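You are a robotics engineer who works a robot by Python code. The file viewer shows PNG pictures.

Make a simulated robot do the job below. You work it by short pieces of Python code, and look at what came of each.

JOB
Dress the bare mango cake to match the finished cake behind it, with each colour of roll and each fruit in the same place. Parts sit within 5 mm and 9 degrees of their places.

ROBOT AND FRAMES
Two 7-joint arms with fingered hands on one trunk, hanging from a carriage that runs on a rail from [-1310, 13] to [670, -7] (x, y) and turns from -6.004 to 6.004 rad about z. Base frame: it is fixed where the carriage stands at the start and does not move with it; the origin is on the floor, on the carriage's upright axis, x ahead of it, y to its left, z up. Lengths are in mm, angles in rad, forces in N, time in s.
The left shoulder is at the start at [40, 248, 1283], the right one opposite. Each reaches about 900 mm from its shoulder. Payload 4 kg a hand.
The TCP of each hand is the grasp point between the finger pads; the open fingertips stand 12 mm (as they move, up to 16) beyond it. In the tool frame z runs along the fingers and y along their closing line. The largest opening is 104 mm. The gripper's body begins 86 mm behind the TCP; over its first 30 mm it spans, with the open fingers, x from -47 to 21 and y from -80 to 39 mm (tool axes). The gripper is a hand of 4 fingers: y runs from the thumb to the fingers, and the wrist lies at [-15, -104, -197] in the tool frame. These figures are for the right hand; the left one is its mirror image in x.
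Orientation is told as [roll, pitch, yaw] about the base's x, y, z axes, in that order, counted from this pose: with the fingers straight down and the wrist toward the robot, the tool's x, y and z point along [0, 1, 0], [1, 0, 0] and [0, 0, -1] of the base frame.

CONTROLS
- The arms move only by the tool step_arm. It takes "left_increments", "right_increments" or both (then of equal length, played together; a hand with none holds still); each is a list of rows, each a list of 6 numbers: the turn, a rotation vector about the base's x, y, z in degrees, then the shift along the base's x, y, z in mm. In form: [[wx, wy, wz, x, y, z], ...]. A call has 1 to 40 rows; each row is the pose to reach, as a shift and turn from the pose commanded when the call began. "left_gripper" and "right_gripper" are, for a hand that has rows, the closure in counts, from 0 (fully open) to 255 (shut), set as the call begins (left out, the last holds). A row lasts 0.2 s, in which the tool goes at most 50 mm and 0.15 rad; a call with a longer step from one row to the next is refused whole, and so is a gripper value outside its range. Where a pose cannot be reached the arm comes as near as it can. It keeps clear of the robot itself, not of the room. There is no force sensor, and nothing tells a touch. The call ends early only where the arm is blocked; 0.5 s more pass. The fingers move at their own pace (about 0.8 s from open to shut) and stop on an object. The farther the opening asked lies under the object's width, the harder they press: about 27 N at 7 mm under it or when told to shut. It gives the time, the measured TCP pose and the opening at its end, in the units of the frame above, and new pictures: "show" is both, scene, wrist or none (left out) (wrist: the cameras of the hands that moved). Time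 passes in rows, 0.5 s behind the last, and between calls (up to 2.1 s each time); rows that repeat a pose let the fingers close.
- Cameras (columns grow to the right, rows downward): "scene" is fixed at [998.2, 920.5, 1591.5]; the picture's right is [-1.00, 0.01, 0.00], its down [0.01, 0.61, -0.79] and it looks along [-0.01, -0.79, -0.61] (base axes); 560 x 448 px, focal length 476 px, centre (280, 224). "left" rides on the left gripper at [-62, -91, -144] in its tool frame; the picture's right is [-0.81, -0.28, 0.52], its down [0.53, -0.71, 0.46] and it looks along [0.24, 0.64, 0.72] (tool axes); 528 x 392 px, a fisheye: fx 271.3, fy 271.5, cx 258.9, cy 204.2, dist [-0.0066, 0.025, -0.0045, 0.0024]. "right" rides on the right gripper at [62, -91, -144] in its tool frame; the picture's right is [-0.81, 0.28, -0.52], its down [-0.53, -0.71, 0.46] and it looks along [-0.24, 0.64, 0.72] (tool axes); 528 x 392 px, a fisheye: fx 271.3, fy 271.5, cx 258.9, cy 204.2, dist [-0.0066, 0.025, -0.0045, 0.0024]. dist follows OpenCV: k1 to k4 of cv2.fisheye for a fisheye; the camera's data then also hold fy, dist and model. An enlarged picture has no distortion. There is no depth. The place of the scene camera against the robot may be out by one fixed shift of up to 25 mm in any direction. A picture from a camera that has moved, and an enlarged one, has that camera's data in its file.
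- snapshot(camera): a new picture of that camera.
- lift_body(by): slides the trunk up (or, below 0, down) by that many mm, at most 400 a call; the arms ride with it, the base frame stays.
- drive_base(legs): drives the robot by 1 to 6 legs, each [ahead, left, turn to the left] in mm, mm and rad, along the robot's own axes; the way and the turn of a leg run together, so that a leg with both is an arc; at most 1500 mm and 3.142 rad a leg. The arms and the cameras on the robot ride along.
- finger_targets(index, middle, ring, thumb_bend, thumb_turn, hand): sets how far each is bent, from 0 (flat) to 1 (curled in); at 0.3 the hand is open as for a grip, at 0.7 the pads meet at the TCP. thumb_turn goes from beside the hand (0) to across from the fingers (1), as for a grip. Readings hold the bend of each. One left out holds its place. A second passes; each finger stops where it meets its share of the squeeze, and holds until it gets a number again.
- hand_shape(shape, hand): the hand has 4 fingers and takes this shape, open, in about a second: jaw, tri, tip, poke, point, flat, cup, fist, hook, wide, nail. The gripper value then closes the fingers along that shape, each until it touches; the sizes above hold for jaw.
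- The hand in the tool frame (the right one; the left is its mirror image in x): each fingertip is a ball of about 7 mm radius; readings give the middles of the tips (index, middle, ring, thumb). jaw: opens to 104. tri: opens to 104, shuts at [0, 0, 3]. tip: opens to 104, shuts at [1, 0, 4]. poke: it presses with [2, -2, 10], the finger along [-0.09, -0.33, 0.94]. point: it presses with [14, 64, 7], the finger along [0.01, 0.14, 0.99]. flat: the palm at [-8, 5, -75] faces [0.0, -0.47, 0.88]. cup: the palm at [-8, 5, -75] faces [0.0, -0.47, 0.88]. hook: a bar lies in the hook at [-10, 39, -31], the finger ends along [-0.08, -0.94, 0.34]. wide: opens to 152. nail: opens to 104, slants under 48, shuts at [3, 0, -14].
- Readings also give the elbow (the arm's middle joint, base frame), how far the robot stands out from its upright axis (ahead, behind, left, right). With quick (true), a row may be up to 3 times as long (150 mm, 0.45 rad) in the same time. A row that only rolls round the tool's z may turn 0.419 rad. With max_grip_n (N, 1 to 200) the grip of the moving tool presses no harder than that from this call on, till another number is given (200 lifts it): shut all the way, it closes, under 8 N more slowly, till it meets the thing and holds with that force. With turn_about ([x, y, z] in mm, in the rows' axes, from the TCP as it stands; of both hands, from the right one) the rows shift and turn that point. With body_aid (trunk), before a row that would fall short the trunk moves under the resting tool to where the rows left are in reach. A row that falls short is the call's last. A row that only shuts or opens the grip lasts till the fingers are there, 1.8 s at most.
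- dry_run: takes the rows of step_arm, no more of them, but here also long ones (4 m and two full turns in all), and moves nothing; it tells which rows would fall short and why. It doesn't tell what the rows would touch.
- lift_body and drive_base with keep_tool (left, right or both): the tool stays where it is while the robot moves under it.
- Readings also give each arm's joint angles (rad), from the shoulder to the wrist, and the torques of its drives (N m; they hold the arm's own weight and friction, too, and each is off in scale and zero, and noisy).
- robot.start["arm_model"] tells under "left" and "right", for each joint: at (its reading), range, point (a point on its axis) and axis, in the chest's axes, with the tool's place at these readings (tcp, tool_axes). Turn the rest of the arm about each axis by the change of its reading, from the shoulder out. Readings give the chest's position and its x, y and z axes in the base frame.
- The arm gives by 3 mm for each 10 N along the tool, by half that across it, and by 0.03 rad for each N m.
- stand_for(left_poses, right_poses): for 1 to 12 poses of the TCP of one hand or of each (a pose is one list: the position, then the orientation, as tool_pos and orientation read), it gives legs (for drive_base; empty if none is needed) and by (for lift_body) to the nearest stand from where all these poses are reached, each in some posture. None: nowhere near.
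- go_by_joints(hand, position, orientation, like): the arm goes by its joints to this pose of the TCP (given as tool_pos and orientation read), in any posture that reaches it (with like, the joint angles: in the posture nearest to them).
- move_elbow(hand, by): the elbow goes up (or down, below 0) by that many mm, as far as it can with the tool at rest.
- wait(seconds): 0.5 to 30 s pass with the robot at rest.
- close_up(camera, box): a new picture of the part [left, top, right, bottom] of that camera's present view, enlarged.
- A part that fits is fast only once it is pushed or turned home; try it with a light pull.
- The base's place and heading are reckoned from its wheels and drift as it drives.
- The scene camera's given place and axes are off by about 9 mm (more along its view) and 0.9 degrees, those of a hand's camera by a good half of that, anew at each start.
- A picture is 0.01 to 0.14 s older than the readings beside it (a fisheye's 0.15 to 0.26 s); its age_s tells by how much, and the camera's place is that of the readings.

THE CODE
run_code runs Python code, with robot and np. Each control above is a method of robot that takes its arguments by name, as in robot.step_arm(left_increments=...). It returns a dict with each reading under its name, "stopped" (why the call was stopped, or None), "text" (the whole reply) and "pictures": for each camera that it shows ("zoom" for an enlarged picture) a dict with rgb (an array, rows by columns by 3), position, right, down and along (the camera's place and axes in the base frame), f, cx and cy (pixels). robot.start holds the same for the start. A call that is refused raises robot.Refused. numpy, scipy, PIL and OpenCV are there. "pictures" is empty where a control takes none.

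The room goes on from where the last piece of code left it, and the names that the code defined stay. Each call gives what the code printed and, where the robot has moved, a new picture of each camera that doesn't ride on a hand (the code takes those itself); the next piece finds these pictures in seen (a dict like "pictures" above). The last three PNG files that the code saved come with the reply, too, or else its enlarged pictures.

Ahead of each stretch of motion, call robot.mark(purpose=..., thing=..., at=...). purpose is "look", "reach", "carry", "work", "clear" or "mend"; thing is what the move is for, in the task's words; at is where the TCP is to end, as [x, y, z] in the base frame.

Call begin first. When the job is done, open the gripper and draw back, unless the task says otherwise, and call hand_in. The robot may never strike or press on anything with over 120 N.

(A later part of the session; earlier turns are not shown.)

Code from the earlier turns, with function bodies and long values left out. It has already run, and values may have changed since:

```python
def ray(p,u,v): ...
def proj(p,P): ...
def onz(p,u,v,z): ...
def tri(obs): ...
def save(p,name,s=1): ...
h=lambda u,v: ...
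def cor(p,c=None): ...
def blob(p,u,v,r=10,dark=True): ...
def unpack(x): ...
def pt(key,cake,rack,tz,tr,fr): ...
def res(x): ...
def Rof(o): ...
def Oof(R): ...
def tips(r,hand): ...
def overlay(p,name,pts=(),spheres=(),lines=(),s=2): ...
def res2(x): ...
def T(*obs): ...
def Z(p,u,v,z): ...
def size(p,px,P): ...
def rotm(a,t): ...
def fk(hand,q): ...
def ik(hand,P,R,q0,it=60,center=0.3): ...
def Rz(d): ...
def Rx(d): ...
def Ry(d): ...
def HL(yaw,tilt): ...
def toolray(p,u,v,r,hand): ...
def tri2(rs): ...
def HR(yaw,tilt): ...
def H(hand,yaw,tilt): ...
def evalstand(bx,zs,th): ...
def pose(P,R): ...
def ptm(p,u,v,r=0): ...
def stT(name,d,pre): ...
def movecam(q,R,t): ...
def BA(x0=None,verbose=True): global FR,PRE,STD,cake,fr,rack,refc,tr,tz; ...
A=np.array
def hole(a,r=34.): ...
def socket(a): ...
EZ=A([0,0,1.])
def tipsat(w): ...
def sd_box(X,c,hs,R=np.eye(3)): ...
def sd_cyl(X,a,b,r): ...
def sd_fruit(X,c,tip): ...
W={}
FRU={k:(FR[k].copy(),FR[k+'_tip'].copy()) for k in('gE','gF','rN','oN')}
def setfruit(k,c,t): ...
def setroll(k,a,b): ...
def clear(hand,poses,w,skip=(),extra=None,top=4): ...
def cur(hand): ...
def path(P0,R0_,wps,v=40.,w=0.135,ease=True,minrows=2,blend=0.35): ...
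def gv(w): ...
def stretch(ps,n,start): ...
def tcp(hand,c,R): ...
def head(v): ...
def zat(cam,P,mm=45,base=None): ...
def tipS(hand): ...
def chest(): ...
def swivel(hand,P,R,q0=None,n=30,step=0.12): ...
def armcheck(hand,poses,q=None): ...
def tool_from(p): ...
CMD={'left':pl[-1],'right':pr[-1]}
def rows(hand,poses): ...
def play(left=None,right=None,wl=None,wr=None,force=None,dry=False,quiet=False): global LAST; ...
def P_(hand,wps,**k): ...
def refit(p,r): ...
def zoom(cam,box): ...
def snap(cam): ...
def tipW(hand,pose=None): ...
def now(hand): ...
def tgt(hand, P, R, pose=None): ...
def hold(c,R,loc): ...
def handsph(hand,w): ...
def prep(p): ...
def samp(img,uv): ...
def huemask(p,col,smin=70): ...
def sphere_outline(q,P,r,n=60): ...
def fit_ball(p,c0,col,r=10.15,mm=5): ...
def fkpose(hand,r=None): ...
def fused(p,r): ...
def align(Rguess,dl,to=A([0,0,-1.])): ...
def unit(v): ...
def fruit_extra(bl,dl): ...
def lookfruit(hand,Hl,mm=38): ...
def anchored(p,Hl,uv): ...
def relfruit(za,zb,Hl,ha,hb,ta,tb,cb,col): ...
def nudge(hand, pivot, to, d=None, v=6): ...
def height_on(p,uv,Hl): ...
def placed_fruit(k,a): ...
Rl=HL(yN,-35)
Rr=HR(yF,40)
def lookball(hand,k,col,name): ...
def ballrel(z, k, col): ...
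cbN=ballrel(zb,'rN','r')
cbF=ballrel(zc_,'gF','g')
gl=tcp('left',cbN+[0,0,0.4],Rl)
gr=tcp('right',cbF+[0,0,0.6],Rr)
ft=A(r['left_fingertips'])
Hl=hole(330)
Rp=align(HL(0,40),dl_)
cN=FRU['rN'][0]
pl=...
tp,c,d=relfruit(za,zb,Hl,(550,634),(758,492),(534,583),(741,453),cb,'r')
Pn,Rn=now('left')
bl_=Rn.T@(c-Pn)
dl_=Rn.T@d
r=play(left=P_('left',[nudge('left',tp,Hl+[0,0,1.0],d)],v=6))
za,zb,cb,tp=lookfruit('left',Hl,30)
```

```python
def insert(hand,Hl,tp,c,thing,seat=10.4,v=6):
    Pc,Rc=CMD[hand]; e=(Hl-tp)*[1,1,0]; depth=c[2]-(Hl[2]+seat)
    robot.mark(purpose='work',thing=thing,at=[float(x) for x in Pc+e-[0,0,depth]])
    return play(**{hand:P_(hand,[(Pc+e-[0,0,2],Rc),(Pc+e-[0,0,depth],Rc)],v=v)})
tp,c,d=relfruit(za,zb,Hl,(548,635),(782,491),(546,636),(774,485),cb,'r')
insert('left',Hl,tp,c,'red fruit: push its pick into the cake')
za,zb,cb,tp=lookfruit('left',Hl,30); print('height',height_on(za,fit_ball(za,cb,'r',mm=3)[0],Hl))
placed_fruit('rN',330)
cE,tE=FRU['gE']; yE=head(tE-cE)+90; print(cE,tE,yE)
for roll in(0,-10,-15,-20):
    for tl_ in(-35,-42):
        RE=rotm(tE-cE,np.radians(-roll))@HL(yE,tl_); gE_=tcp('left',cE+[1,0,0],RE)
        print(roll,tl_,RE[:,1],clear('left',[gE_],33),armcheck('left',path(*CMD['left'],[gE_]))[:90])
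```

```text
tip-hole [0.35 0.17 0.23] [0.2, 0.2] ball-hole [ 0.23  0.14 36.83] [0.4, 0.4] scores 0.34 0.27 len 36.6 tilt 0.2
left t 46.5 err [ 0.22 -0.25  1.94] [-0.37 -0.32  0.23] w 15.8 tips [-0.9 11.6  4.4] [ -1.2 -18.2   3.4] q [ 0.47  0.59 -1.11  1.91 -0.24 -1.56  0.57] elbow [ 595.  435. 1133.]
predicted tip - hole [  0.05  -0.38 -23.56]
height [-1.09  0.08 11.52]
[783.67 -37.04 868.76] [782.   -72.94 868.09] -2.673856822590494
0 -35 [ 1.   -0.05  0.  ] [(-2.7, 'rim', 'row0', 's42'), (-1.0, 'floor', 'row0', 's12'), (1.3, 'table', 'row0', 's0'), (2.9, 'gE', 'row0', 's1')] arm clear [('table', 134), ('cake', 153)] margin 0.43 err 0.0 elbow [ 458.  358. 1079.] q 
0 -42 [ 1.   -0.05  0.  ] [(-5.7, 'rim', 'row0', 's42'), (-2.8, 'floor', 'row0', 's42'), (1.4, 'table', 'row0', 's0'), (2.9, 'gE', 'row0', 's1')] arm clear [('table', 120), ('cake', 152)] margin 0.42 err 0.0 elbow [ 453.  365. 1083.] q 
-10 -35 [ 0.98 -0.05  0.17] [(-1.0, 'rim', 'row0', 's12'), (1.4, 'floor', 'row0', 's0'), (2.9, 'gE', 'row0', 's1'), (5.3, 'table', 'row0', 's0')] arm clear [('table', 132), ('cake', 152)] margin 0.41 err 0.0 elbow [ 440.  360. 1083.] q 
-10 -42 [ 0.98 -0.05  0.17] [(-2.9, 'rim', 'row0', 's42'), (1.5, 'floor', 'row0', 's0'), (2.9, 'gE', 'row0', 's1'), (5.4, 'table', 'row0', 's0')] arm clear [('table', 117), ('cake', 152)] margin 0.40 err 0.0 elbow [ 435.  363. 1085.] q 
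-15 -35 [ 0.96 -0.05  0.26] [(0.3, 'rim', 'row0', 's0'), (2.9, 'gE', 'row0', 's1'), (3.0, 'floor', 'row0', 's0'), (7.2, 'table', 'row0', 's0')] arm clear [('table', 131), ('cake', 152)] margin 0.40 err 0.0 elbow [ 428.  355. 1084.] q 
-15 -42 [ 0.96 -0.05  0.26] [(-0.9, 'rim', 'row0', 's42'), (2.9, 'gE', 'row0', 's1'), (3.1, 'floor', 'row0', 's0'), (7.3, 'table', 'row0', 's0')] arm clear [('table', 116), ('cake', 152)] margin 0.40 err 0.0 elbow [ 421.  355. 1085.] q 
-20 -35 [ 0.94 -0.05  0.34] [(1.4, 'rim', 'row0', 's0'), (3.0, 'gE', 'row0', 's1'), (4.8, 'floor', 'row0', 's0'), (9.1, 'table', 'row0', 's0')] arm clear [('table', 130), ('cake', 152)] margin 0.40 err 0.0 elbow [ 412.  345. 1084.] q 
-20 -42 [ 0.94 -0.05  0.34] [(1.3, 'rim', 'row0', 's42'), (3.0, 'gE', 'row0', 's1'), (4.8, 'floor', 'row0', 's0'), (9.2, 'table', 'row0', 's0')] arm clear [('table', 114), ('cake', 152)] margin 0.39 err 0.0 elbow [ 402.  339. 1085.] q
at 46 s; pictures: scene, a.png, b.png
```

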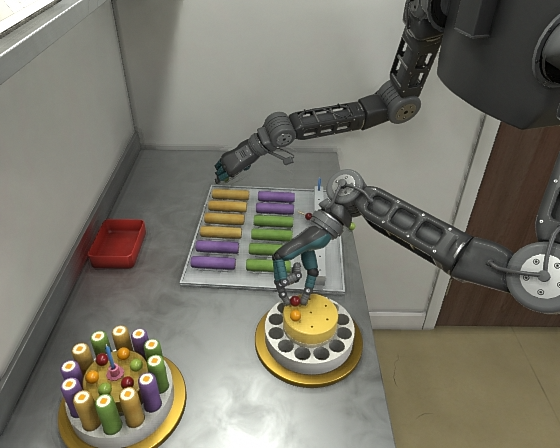

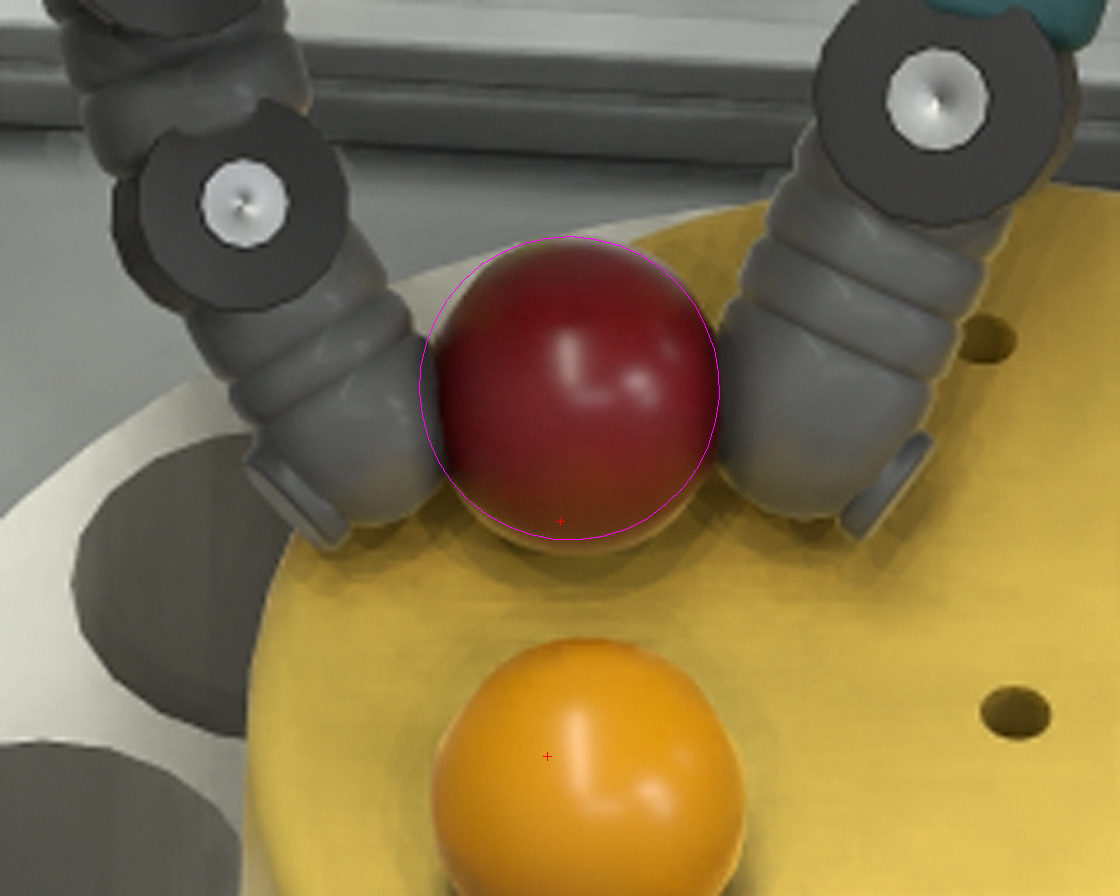

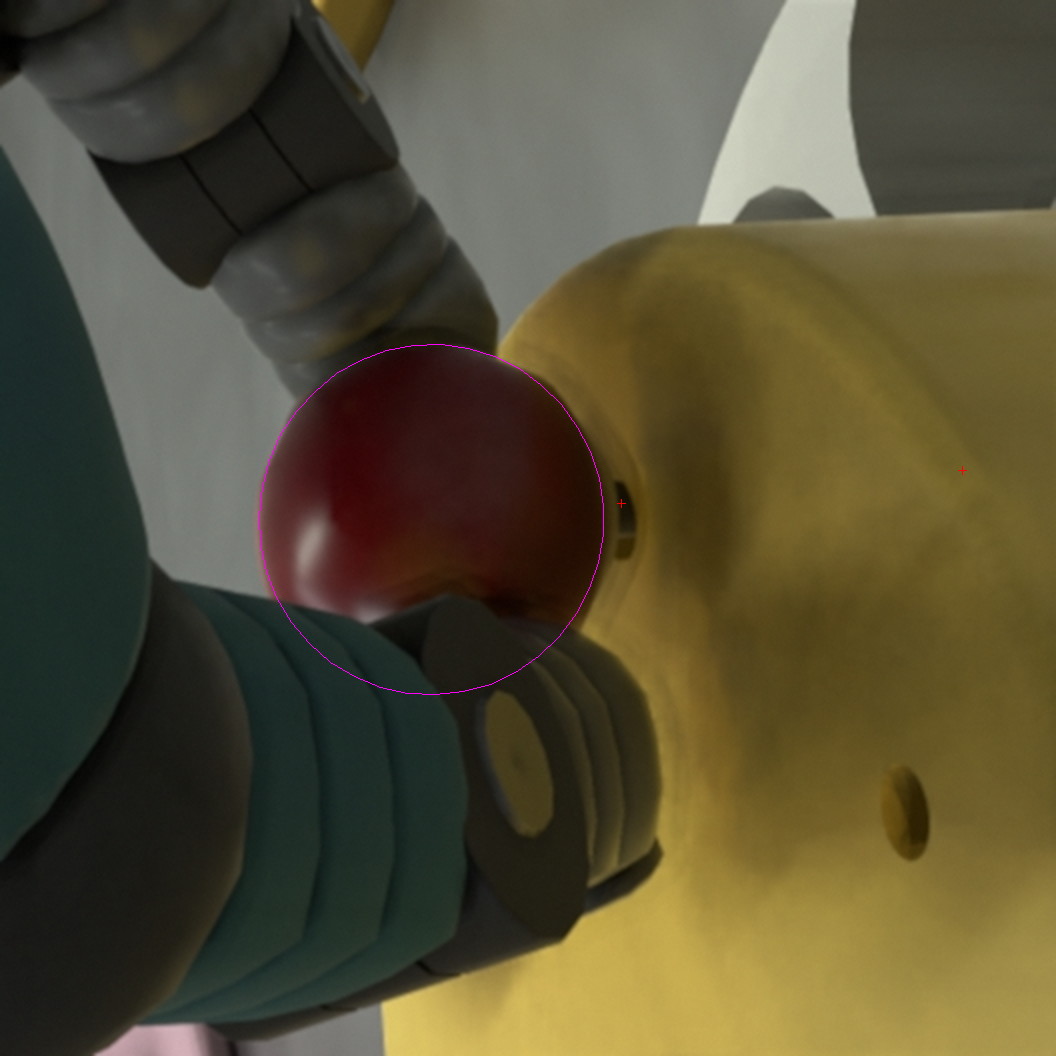

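```python
robot.mark(purpose='clear',thing='red fruit',at=[float(x) for x in CMD['left'][0]+[0,0,35]])
r=play(left=[CMD['left']],wl=30)
QE=rotm(tE-cE,np.radians(24)); RE=QE@HL(yE,-38); upE=QE@EZ; gE_=tcp('left',cE+0.8*RE[:,1],RE)
Pc,Rc=CMD['left']
pl=P_('left',[(Pc+[-3,-12,42],Rc),tcp('left',[840,140,985],Ry(-10)@HL(-2,-5)),tcp('left',cE+60*upE+[0,15,0],RE),(gE_[0]+15*upE,RE)])
print(len(pl),clear('left',pl,33),armcheck('left',pl)); print(clear('left',[gE_],33),clear('left',[gE_],18,skip=['gE']))
d=play(left=pl+[gE_],dry=True); assert d['text'].startswith('every'),d['text']
robot.mark(purpose='reach',thing='green fruit at the table edge',at=[float(x) for x in gE_[0]])
r=play(left=pl)
zb,_=lookball('left','gE','g','b.png'); cbE=ballrel(zb,'gE','g'); print(cbE-cE)
za=zat('scene',cE+[0,0,10],50); t=tipW('left',zb['tool']); overlay(za,'a.png',spheres=[(t[0],7),(t[3],8),(cE,10)],pts=[tE])
```

```text
left t 47.8 err [ 0.42 -0.05  2.14] [-0.14 -0.43  0.17] w 28.5 tips [ 0.4 22.9  3.5] [  0.2 -23.1   2.3] q [ 0.47  0.59 -1.11  1.91 -0.24 -1.56  0.57] elbow [ 595.  435. 1133.]
15 [(8.0, 'gE', 'row14', 's1'), (9.0, 'holder', 'row14', 's0'), (11.1, 'prN', 'row0', 's0'), (16.8, 'rim', 'row14', 's0')] arm clear [('table', 136), ('cake', 164)] margin 0.14 err 0.0 elbow [ 379.  327. 1090.] q [-0.36  0.42 -0.9   1.88 -0.86 -0.15  1.49]
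[(3.0, 'rim', 'row0', 's0'), (3.1, 'gE', 'row0', 's1'), (6.7, 'floor', 'row0', 's0'), (9.6, 'table', 'row0', 's1')] [(3.3, 'table', 'row0', 's1'), (6.7, 'rim', 'row0', 's42'), (10.3, 'floor', 'row0', 's0'), (13.1, 'holder', 'row0', 's10')]
left t 51.3 err [ 1.83  0.34 -0.01] [-0.24 -0.11 -0.05] w 28.5 tips [ 0.4 22.9  3.5] [  0.2 -23.1   2.3] q [-0.37  0.42 -0.9   1.88 -0.87 -0.14  1.49] elbow [ 380.  329. 1090.]
left gE score 0.31 seen-model [0.67 0.2  0.  ] ball in tool [ 9.06 -1.96 15.73]
[0.3  0.31 0.28]
at 51 s; pictures: scene, b.png, a.png
```

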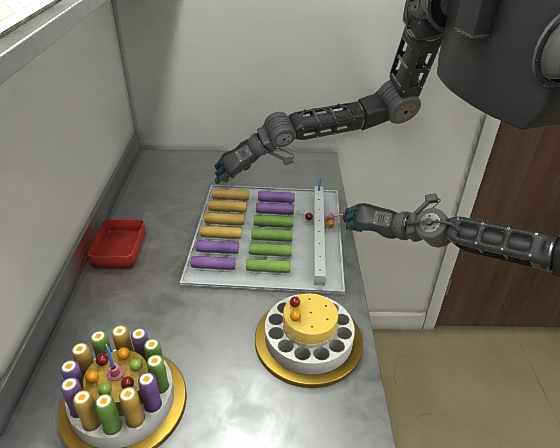

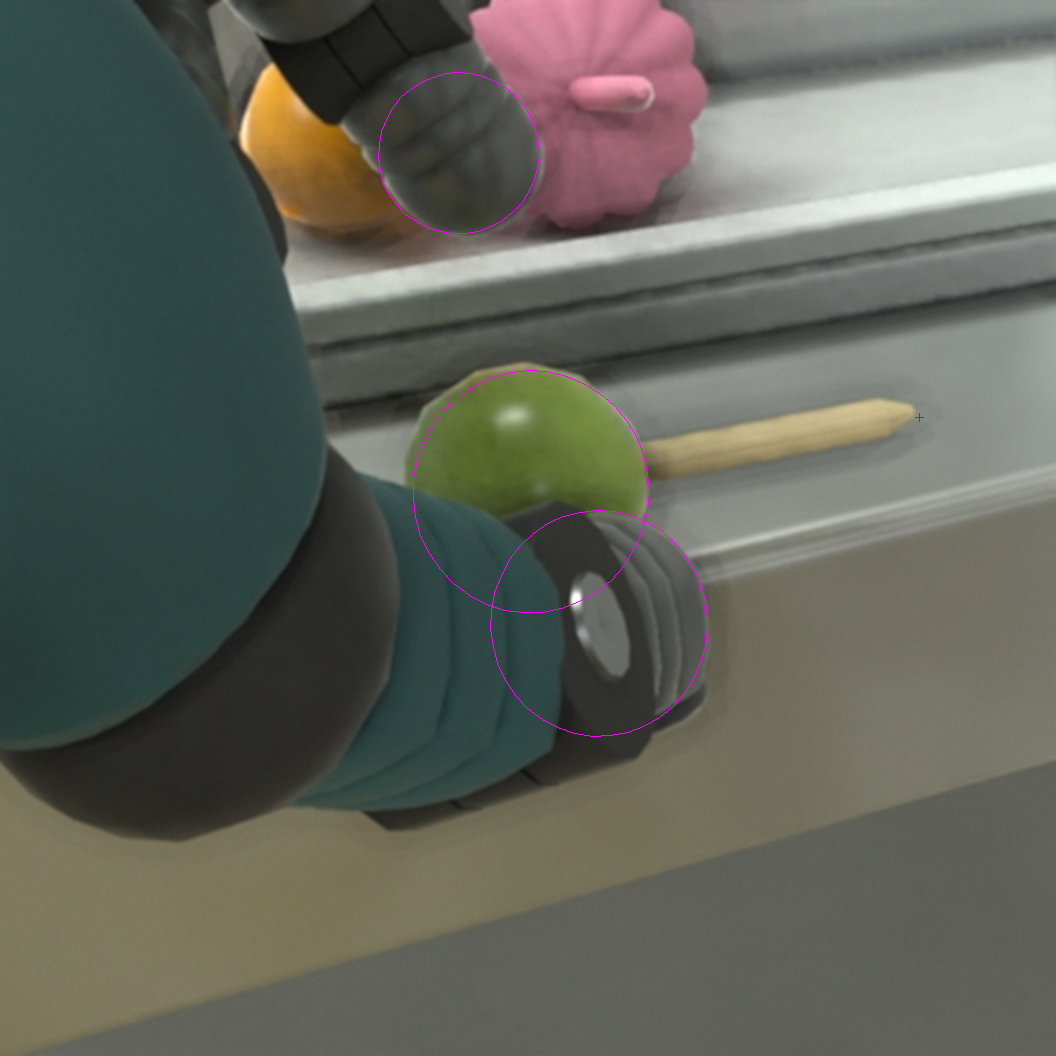

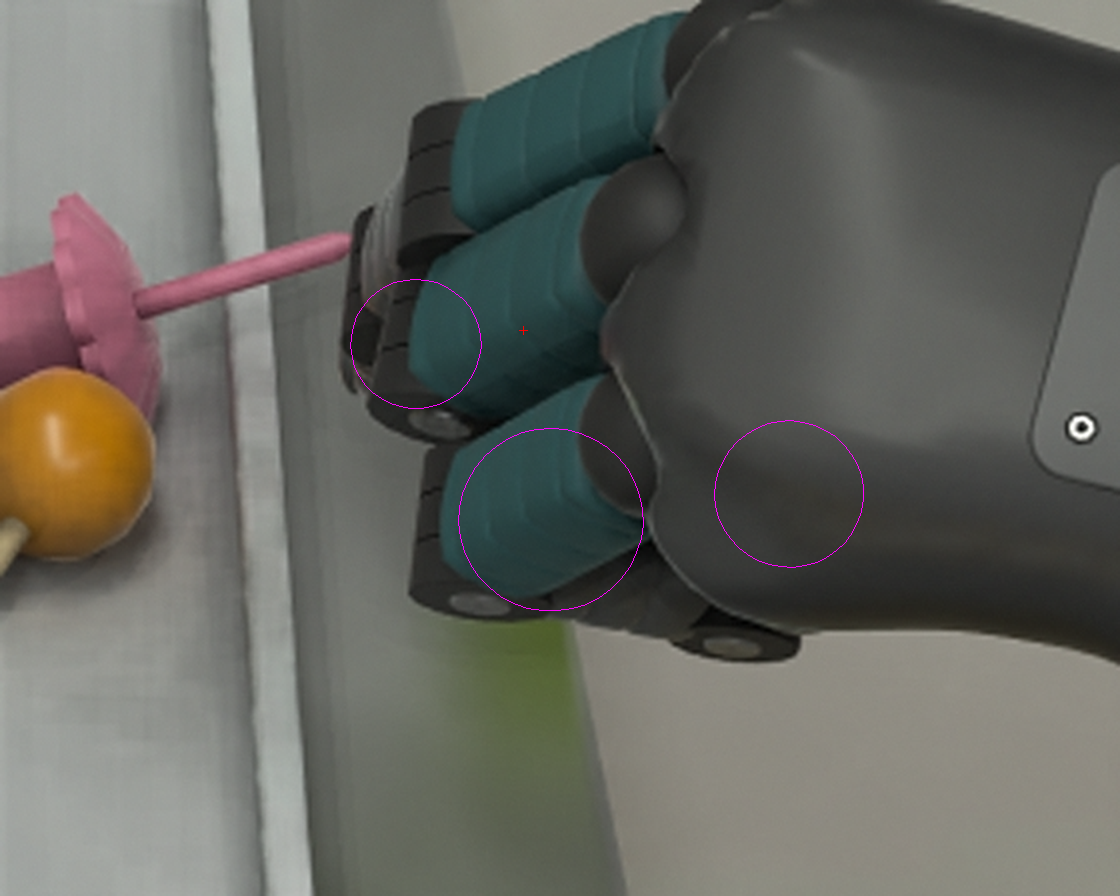

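```python
gE_=tcp('left',cbE+0.5*RE[:,1],RE)
r=play(left=P_('left',[tgt('left',*gE_)],v=7))
zb,_=lookball('left','gE','g','b.png'); cb=ballrel(zb,'gE','g'); Pn,Rn=zb['tool']; bl_=Rn.T@(cb-Pn); dl_=Rn.T@unit(tE-cE); print(bl_,dl_)
```

```text
left t 52.5 err [0.77 0.52 0.38] [-0.43 -0.2  -0.29] w 28.5 tips [ 0.4 22.9  3.5] [  0.2 -23.1   2.3] q [-0.38  0.38 -0.87  1.83 -0.88 -0.09  1.49] elbow [ 381.  316. 1087.]
left gE score 0.54 seen-model [ 1.51 -0.24  0.  ] ball in tool [0.28 0.56 5.14]
[-0.16 -0.1   4.15] [-0.77  0.    0.63]
at 52 s; pictures: scene, b.png
```

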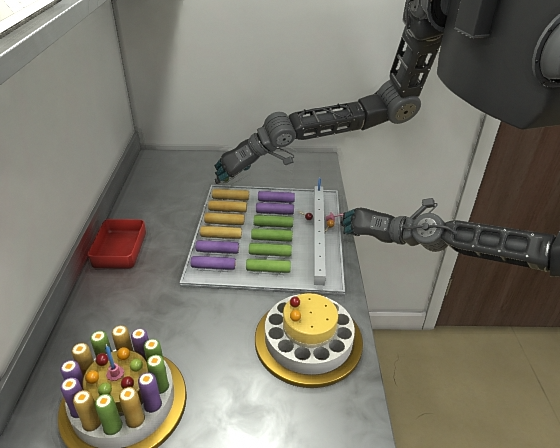

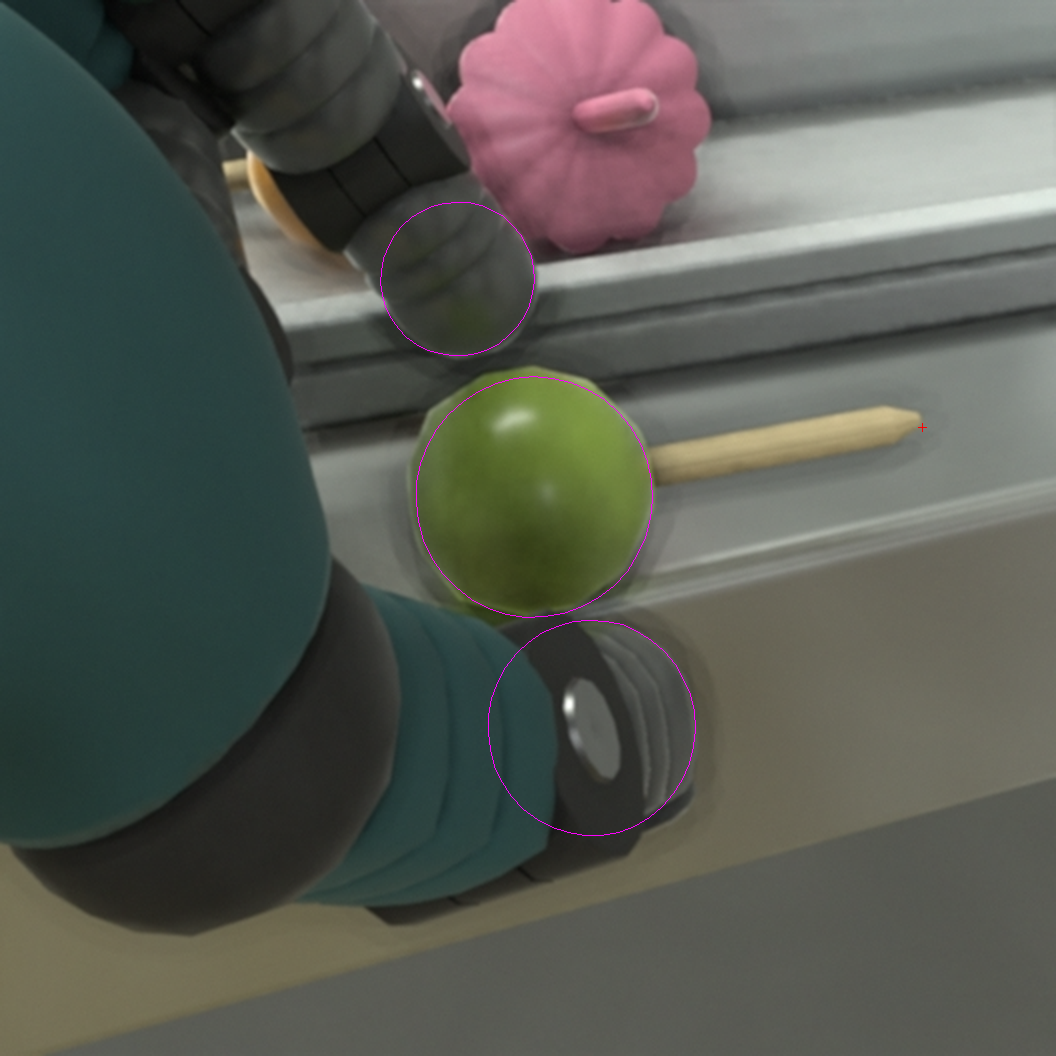

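```python
r=play(left=[CMD['left']],wl=0,force=10)
ft=A(r['left_fingertips']); bl_[1]=(ft[0][1]+ft[3][1])/2+1.0
assert 8<r['left_width']<22
W.pop('gE'); Hl=hole(90); Rp=align(HL(0,50),dl_)
pl=P_('left',[hold(cE+35*upE+[0,5,0],RE,bl_),hold(A([830,110,985]),Ry(-10)@HL(-2,-8),bl_),hold(A([895,300,1015]),HL(0,38),bl_),hold(Hl+[-1,-5,62],HL(0,48),bl_),hold(Hl+[0,0,39.5],Rp,bl_)])
print(len(pl),clear('left',pl[1:],18,extra=fruit_extra(bl_,dl_)),armcheck('left',pl))
d=play(left=pl,dry=True); assert d['text'].startswith('every'),d['text']
robot.mark(purpose='carry',thing='green fruit',at=[float(x) for x in hold(Hl+[0,0,10],Rp,bl_)[0]])
r=play(left=pl)
za,zb,cb,tp=lookfruit('left',Hl,34)
```

```text
left t 53.8 err [0.67 0.52 0.18] [-0.43 -0.2  -0.29] w 18.1 tips [-1.8 12.7  3.2] [ -0.2 -16.2   1.8] q [-0.38  0.38 -0.87  1.83 -0.88 -0.09  1.49] elbow [ 379.  314. 1089.]
15 [(2.8, 'cake', 'row13', 's79'), (16.9, 'poN', 'row13', 's10'), (30.3, 'holder', 'row0', 's79'), (30.9, 'prN', 'row13', 's8')] arm clear [('table', 140), ('cake', 150)] margin 0.14 err 0.0 elbow [ 572.  468. 1157.] q [ 0.48  0.73 -1.17  2.02 -0.32 -1.64  0.54]
left t 57.3 err [-1.29  1.24  0.63] [-0.36  0.13  0.17] w 18.1 tips [-1.8 12.7  3.2] [ -0.2 -16.2   1.8] q [ 0.47  0.74 -1.16  2.04 -0.32 -1.64  0.54] elbow [ 569.  468. 1156.]
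predicted tip - hole [-1.02  1.08  5.18]
at 57 s; pictures: scene, a.png, b.png
```

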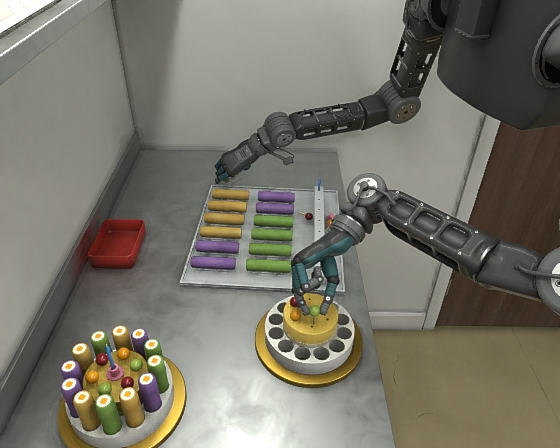

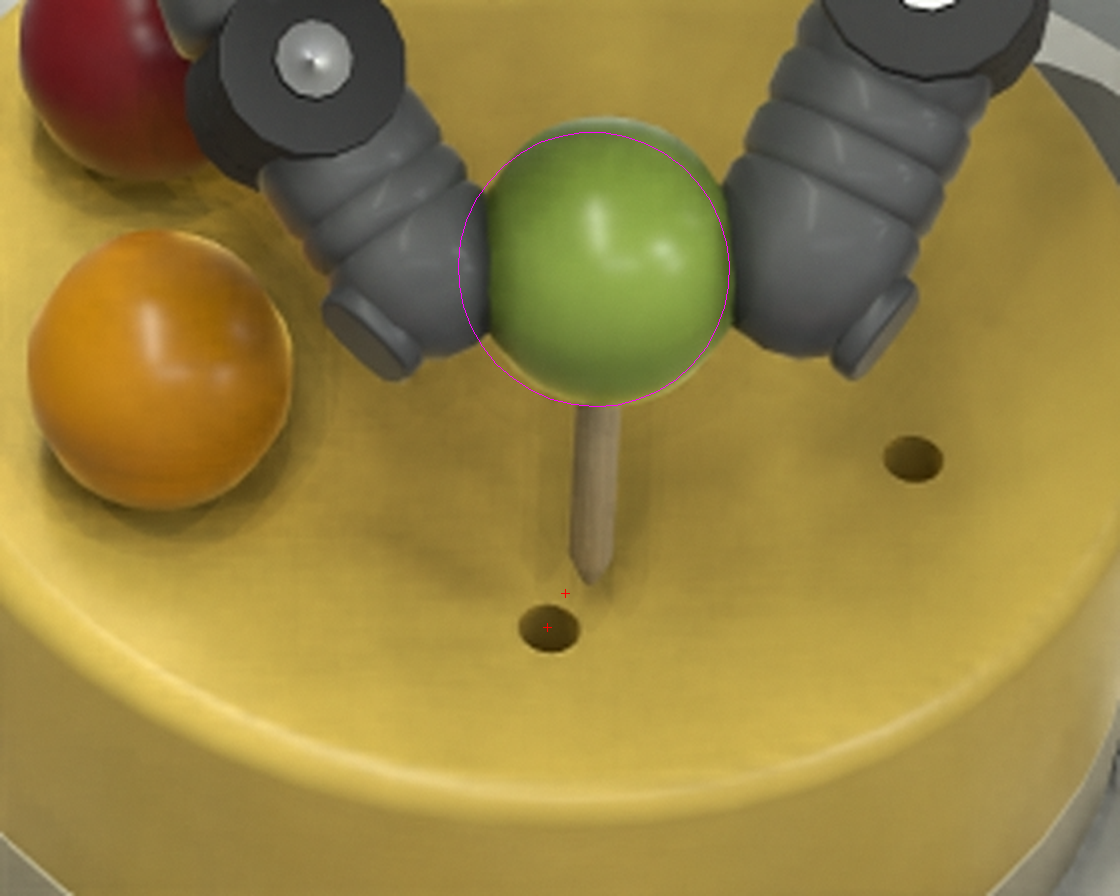

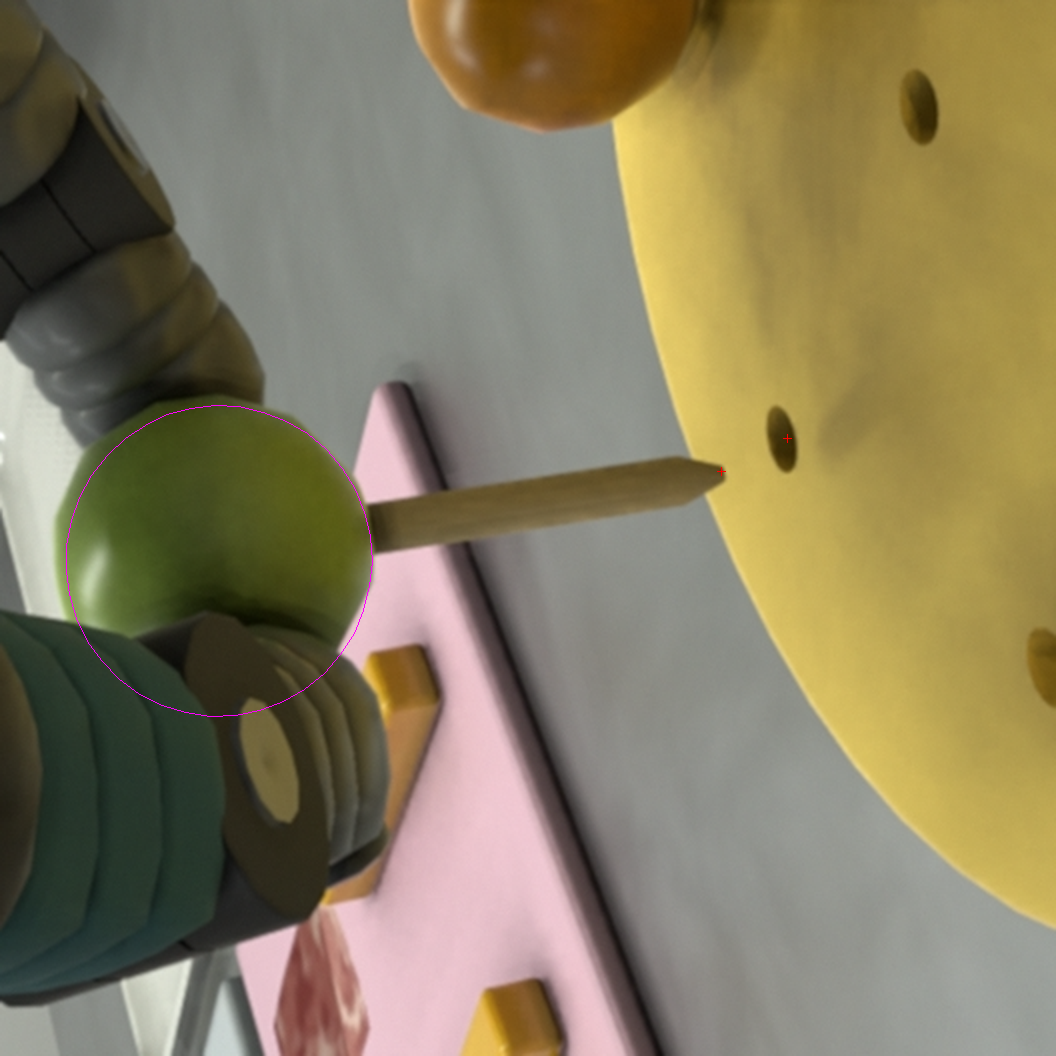

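```python
tp,c,d=relfruit(za,zb,Hl,(549,628),(782,439),(592,586),(726,473),cb,'g')
Pn,Rn=now('left'); bl_=Rn.T@(c-Pn); dl_=Rn.T@d
r=play(left=P_('left',[nudge('left',tp,Hl+[0,0,1.2],d)],v=6))
za,zb,cb,tp=lookfruit('left',Hl,30)
```

```text
tip-hole [-2.54 -0.07  5.08] [0.5, 0.5] ball-hole [-1.64 -0.03 41.47] [0.4, 0.4] scores 0.41 0.37 len 36.4 tilt 1.4
left t 58.2 err [ 0.44  0.62 -0.13] [-0.03 -0.34  0.11] w 18.1 tips [-1.8 12.7  3.2] [ -0.2 -16.2   1.8] q [ 0.47  0.73 -1.17  2.02 -0.35 -1.63  0.57] elbow [ 572.  471. 1154.]
predicted tip - hole [ 1.37 -0.31  0.76]
at 58 s; pictures: scene, a.png, b.png
```

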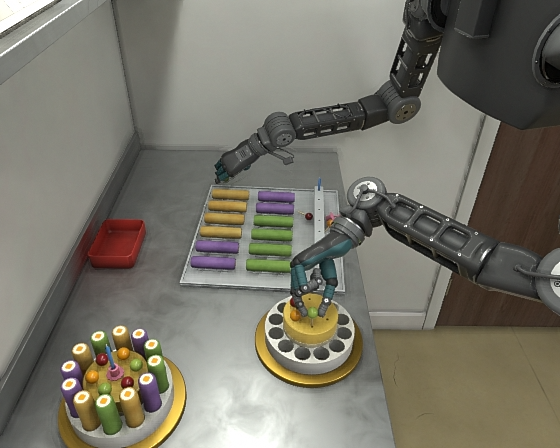

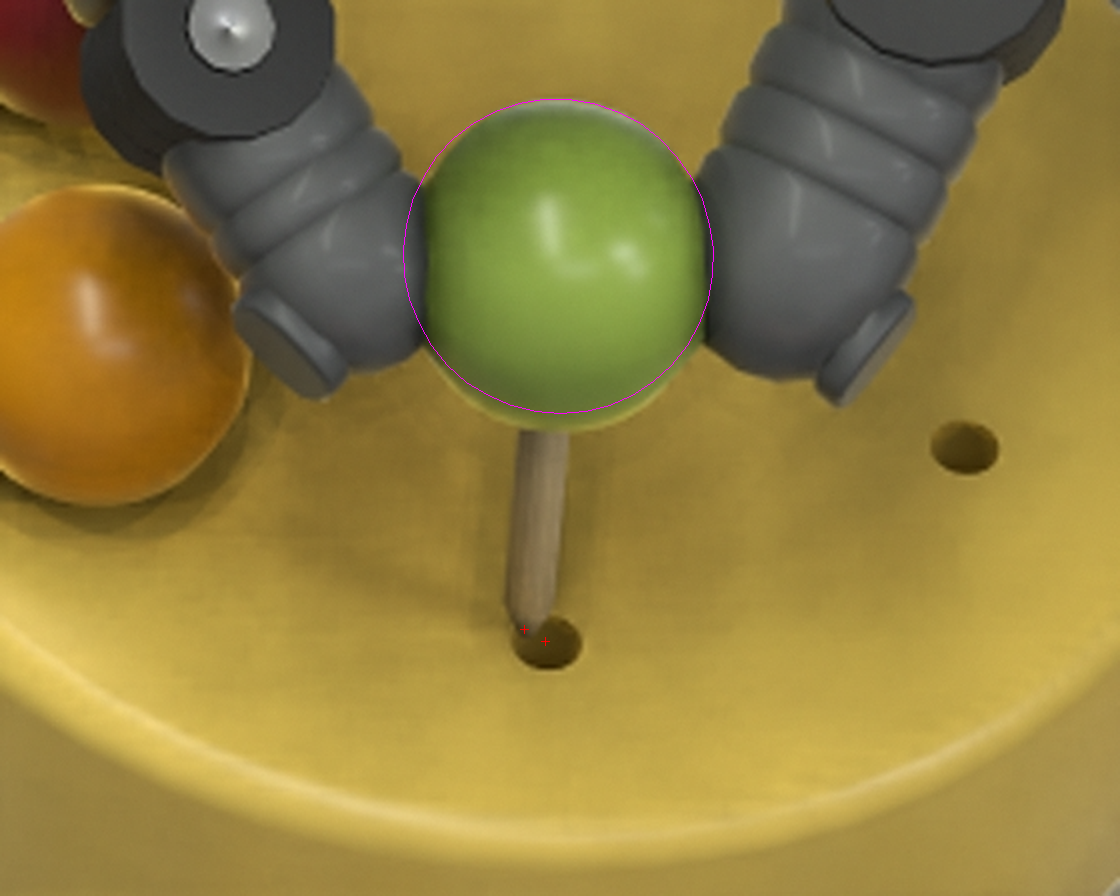

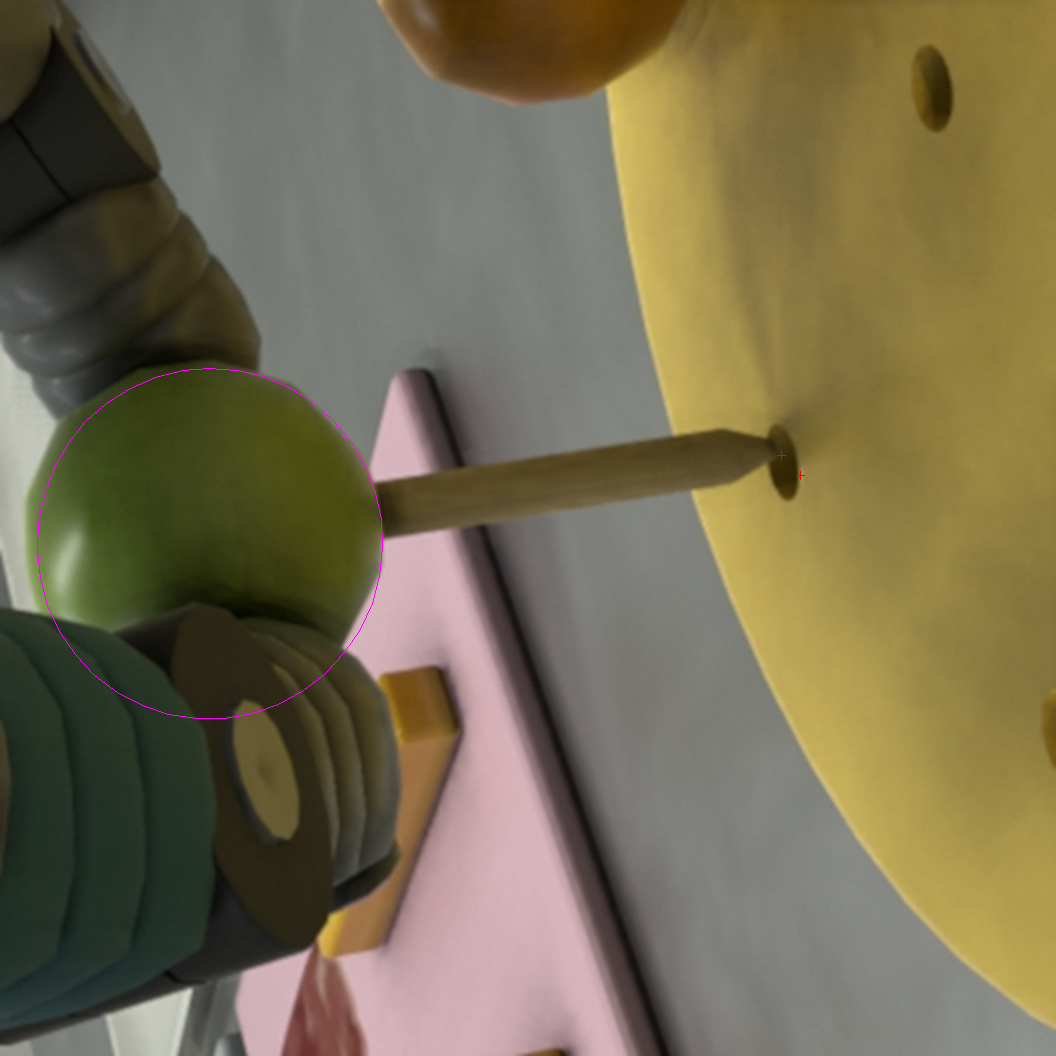

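```python
tp,c,d=relfruit(za,zb,Hl,(547,642),(784,462),(528,635),(777,449),cb,'g')
Pn,Rn=now('left'); bl_=Rn.T@(c-Pn)
for hgt in(10.4,14,17,20,22,24,26):
    ps=[hold(Hl+[0,0,hgt],Rn,bl_)]; print(hgt,clear('left',ps,18,top=1),clear('left',ps,29,top=1))
```

```text
tip-hole [ 1.07 -0.26  0.23] [0.2, 0.2] ball-hole [ 0.98 -0.03 36.57] [0.1, 0.1] scores 0.36 0.28 len 36.3 tilt 0.4
10.4 [(-8.1, 'poN', 'row0', 's9')] [(-9.0, 'poN', 'row0', 's10')]
14 [(-5.5, 'poN', 'row0', 's10')] [(-6.4, 'poN', 'row0', 's10')]
17 [(-3.1, 'poN', 'row0', 's10')] [(-3.9, 'poN', 'row0', 's10')]
20 [(-0.6, 'poN', 'row0', 's10')] [(-1.3, 'poN', 'row0', 's10')]
22 [(1.1, 'poN', 'row0', 's10')] [(0.6, 'poN', 'row0', 's10')]
24 [(2.9, 'poN', 'row0', 's10')] [(2.4, 'poN', 'row0', 's10')]
26 [(4.8, 'poN', 'row0', 's10')] [(4.3, 'poN', 'row0', 's10')]
at 58 s; pictures: none, as the robot has not moved
```

```python
def insert(hand,Hl,tp,c,thing,seat=10.4,v=6):
    Pc,Rc=CMD[hand]; e=(Hl-tp)*[1,1,0]; depth=c[2]-(Hl[2]+seat)
    robot.mark(purpose='work',thing=thing,at=[float(x) for x in Pc+e-[0,0,depth]])
    return play(**{hand:[(Pc+e,Rc)]+path(Pc+e,Rc,[(Pc+e-[0,0,depth],Rc)],v=v)})
insert('left',Hl,tp,c,'green fruit: push its pick into the cake',seat=22)
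za,zb,cb,tp=lookfruit('left',Hl,30); print('height',height_on(za,fit_ball(za,cb,'g',mm=3)[0],Hl))
```

```text
left t 59.5 err [0.01 0.26 1.23] [-0.03 -0.34  0.11] w 18.1 tips [-1.8 12.7  3.2] [ -0.2 -16.2   1.8] q [ 0.45  0.72 -1.18  1.98 -0.37 -1.6   0.59] elbow [ 567.  462. 1155.]
predicted tip - hole [  0.04   0.21 -14.29]
height [ 0.24 -0.03 21.49]
at 60 s; pictures: scene, a.png, b.png
```

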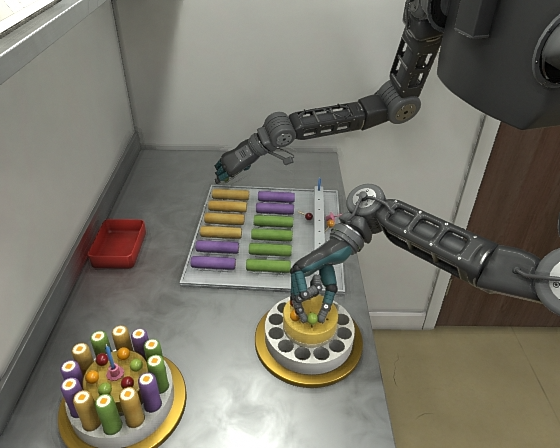

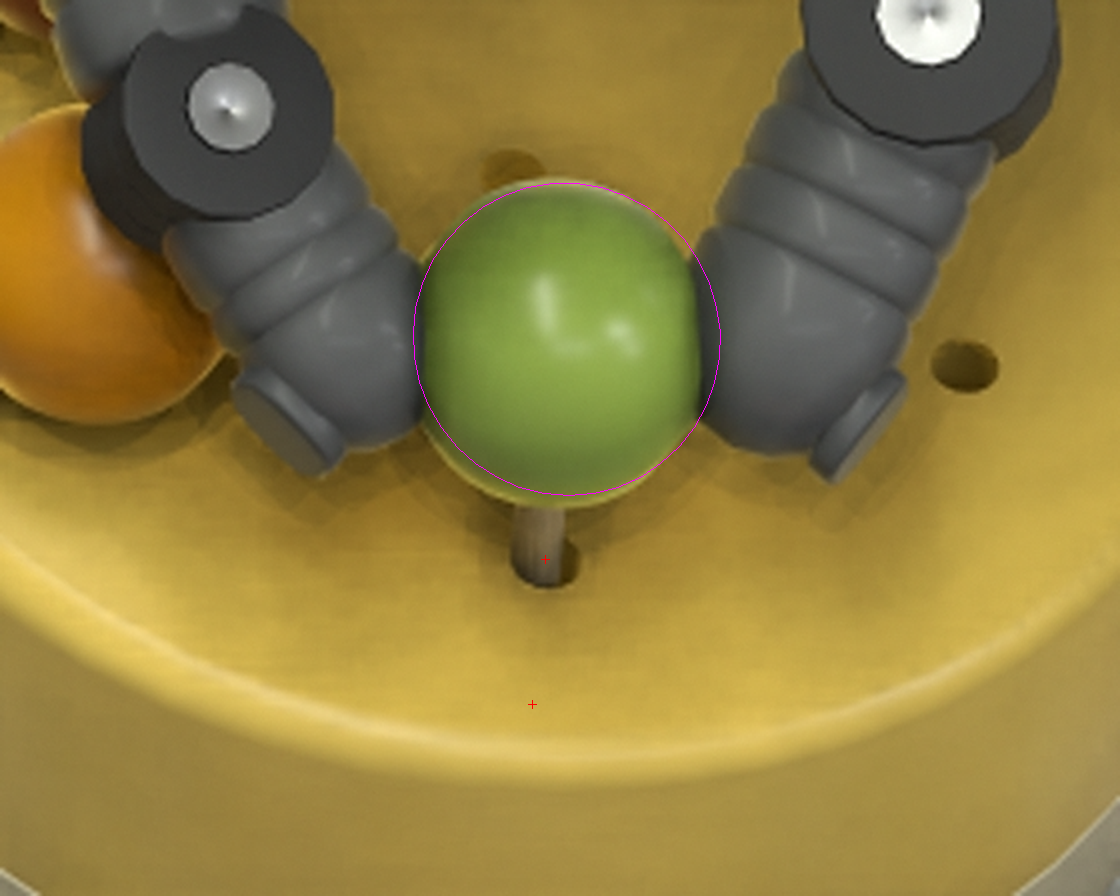

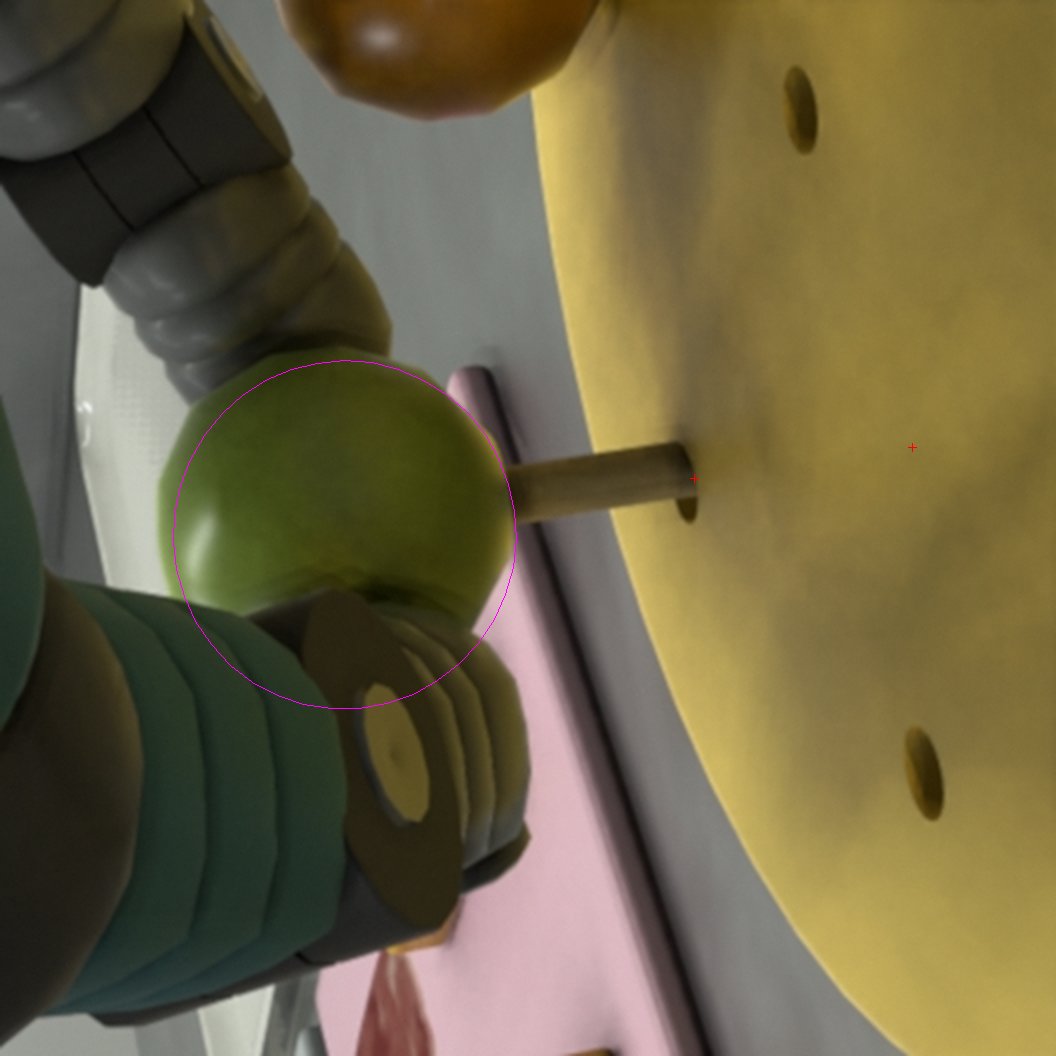

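```python
robot.mark(purpose='clear',thing='green fruit',at=[float(x) for x in CMD['left'][0]])
r=play(left=[CMD['left']],wl=28)
za=zat('scene',Hl+[0,0,14],30); zb=zat('left',Hl+[0,0,14],30); save(za,'a.png'); save(zb,'b.png')
u,s=fit_ball(za,Hl+[0,0,14],'g',mm=8); print('height',height_on(za,u,Hl),s)
```

```text
left t 60.8 err [0.01 0.46 1.23] [-0.03 -0.34  0.11] w 30.1 tips [ 0.1 21.2  3.7] [ -0.2 -21.4   1.8] q [ 0.45  0.72 -1.18  1.98 -0.37 -1.6   0.59] elbow [ 566.  464. 1151.]
height [ 0.45 -0.06  9.34] 0.2314144000908656
at 61 s; pictures: scene, a.png, b.png
```

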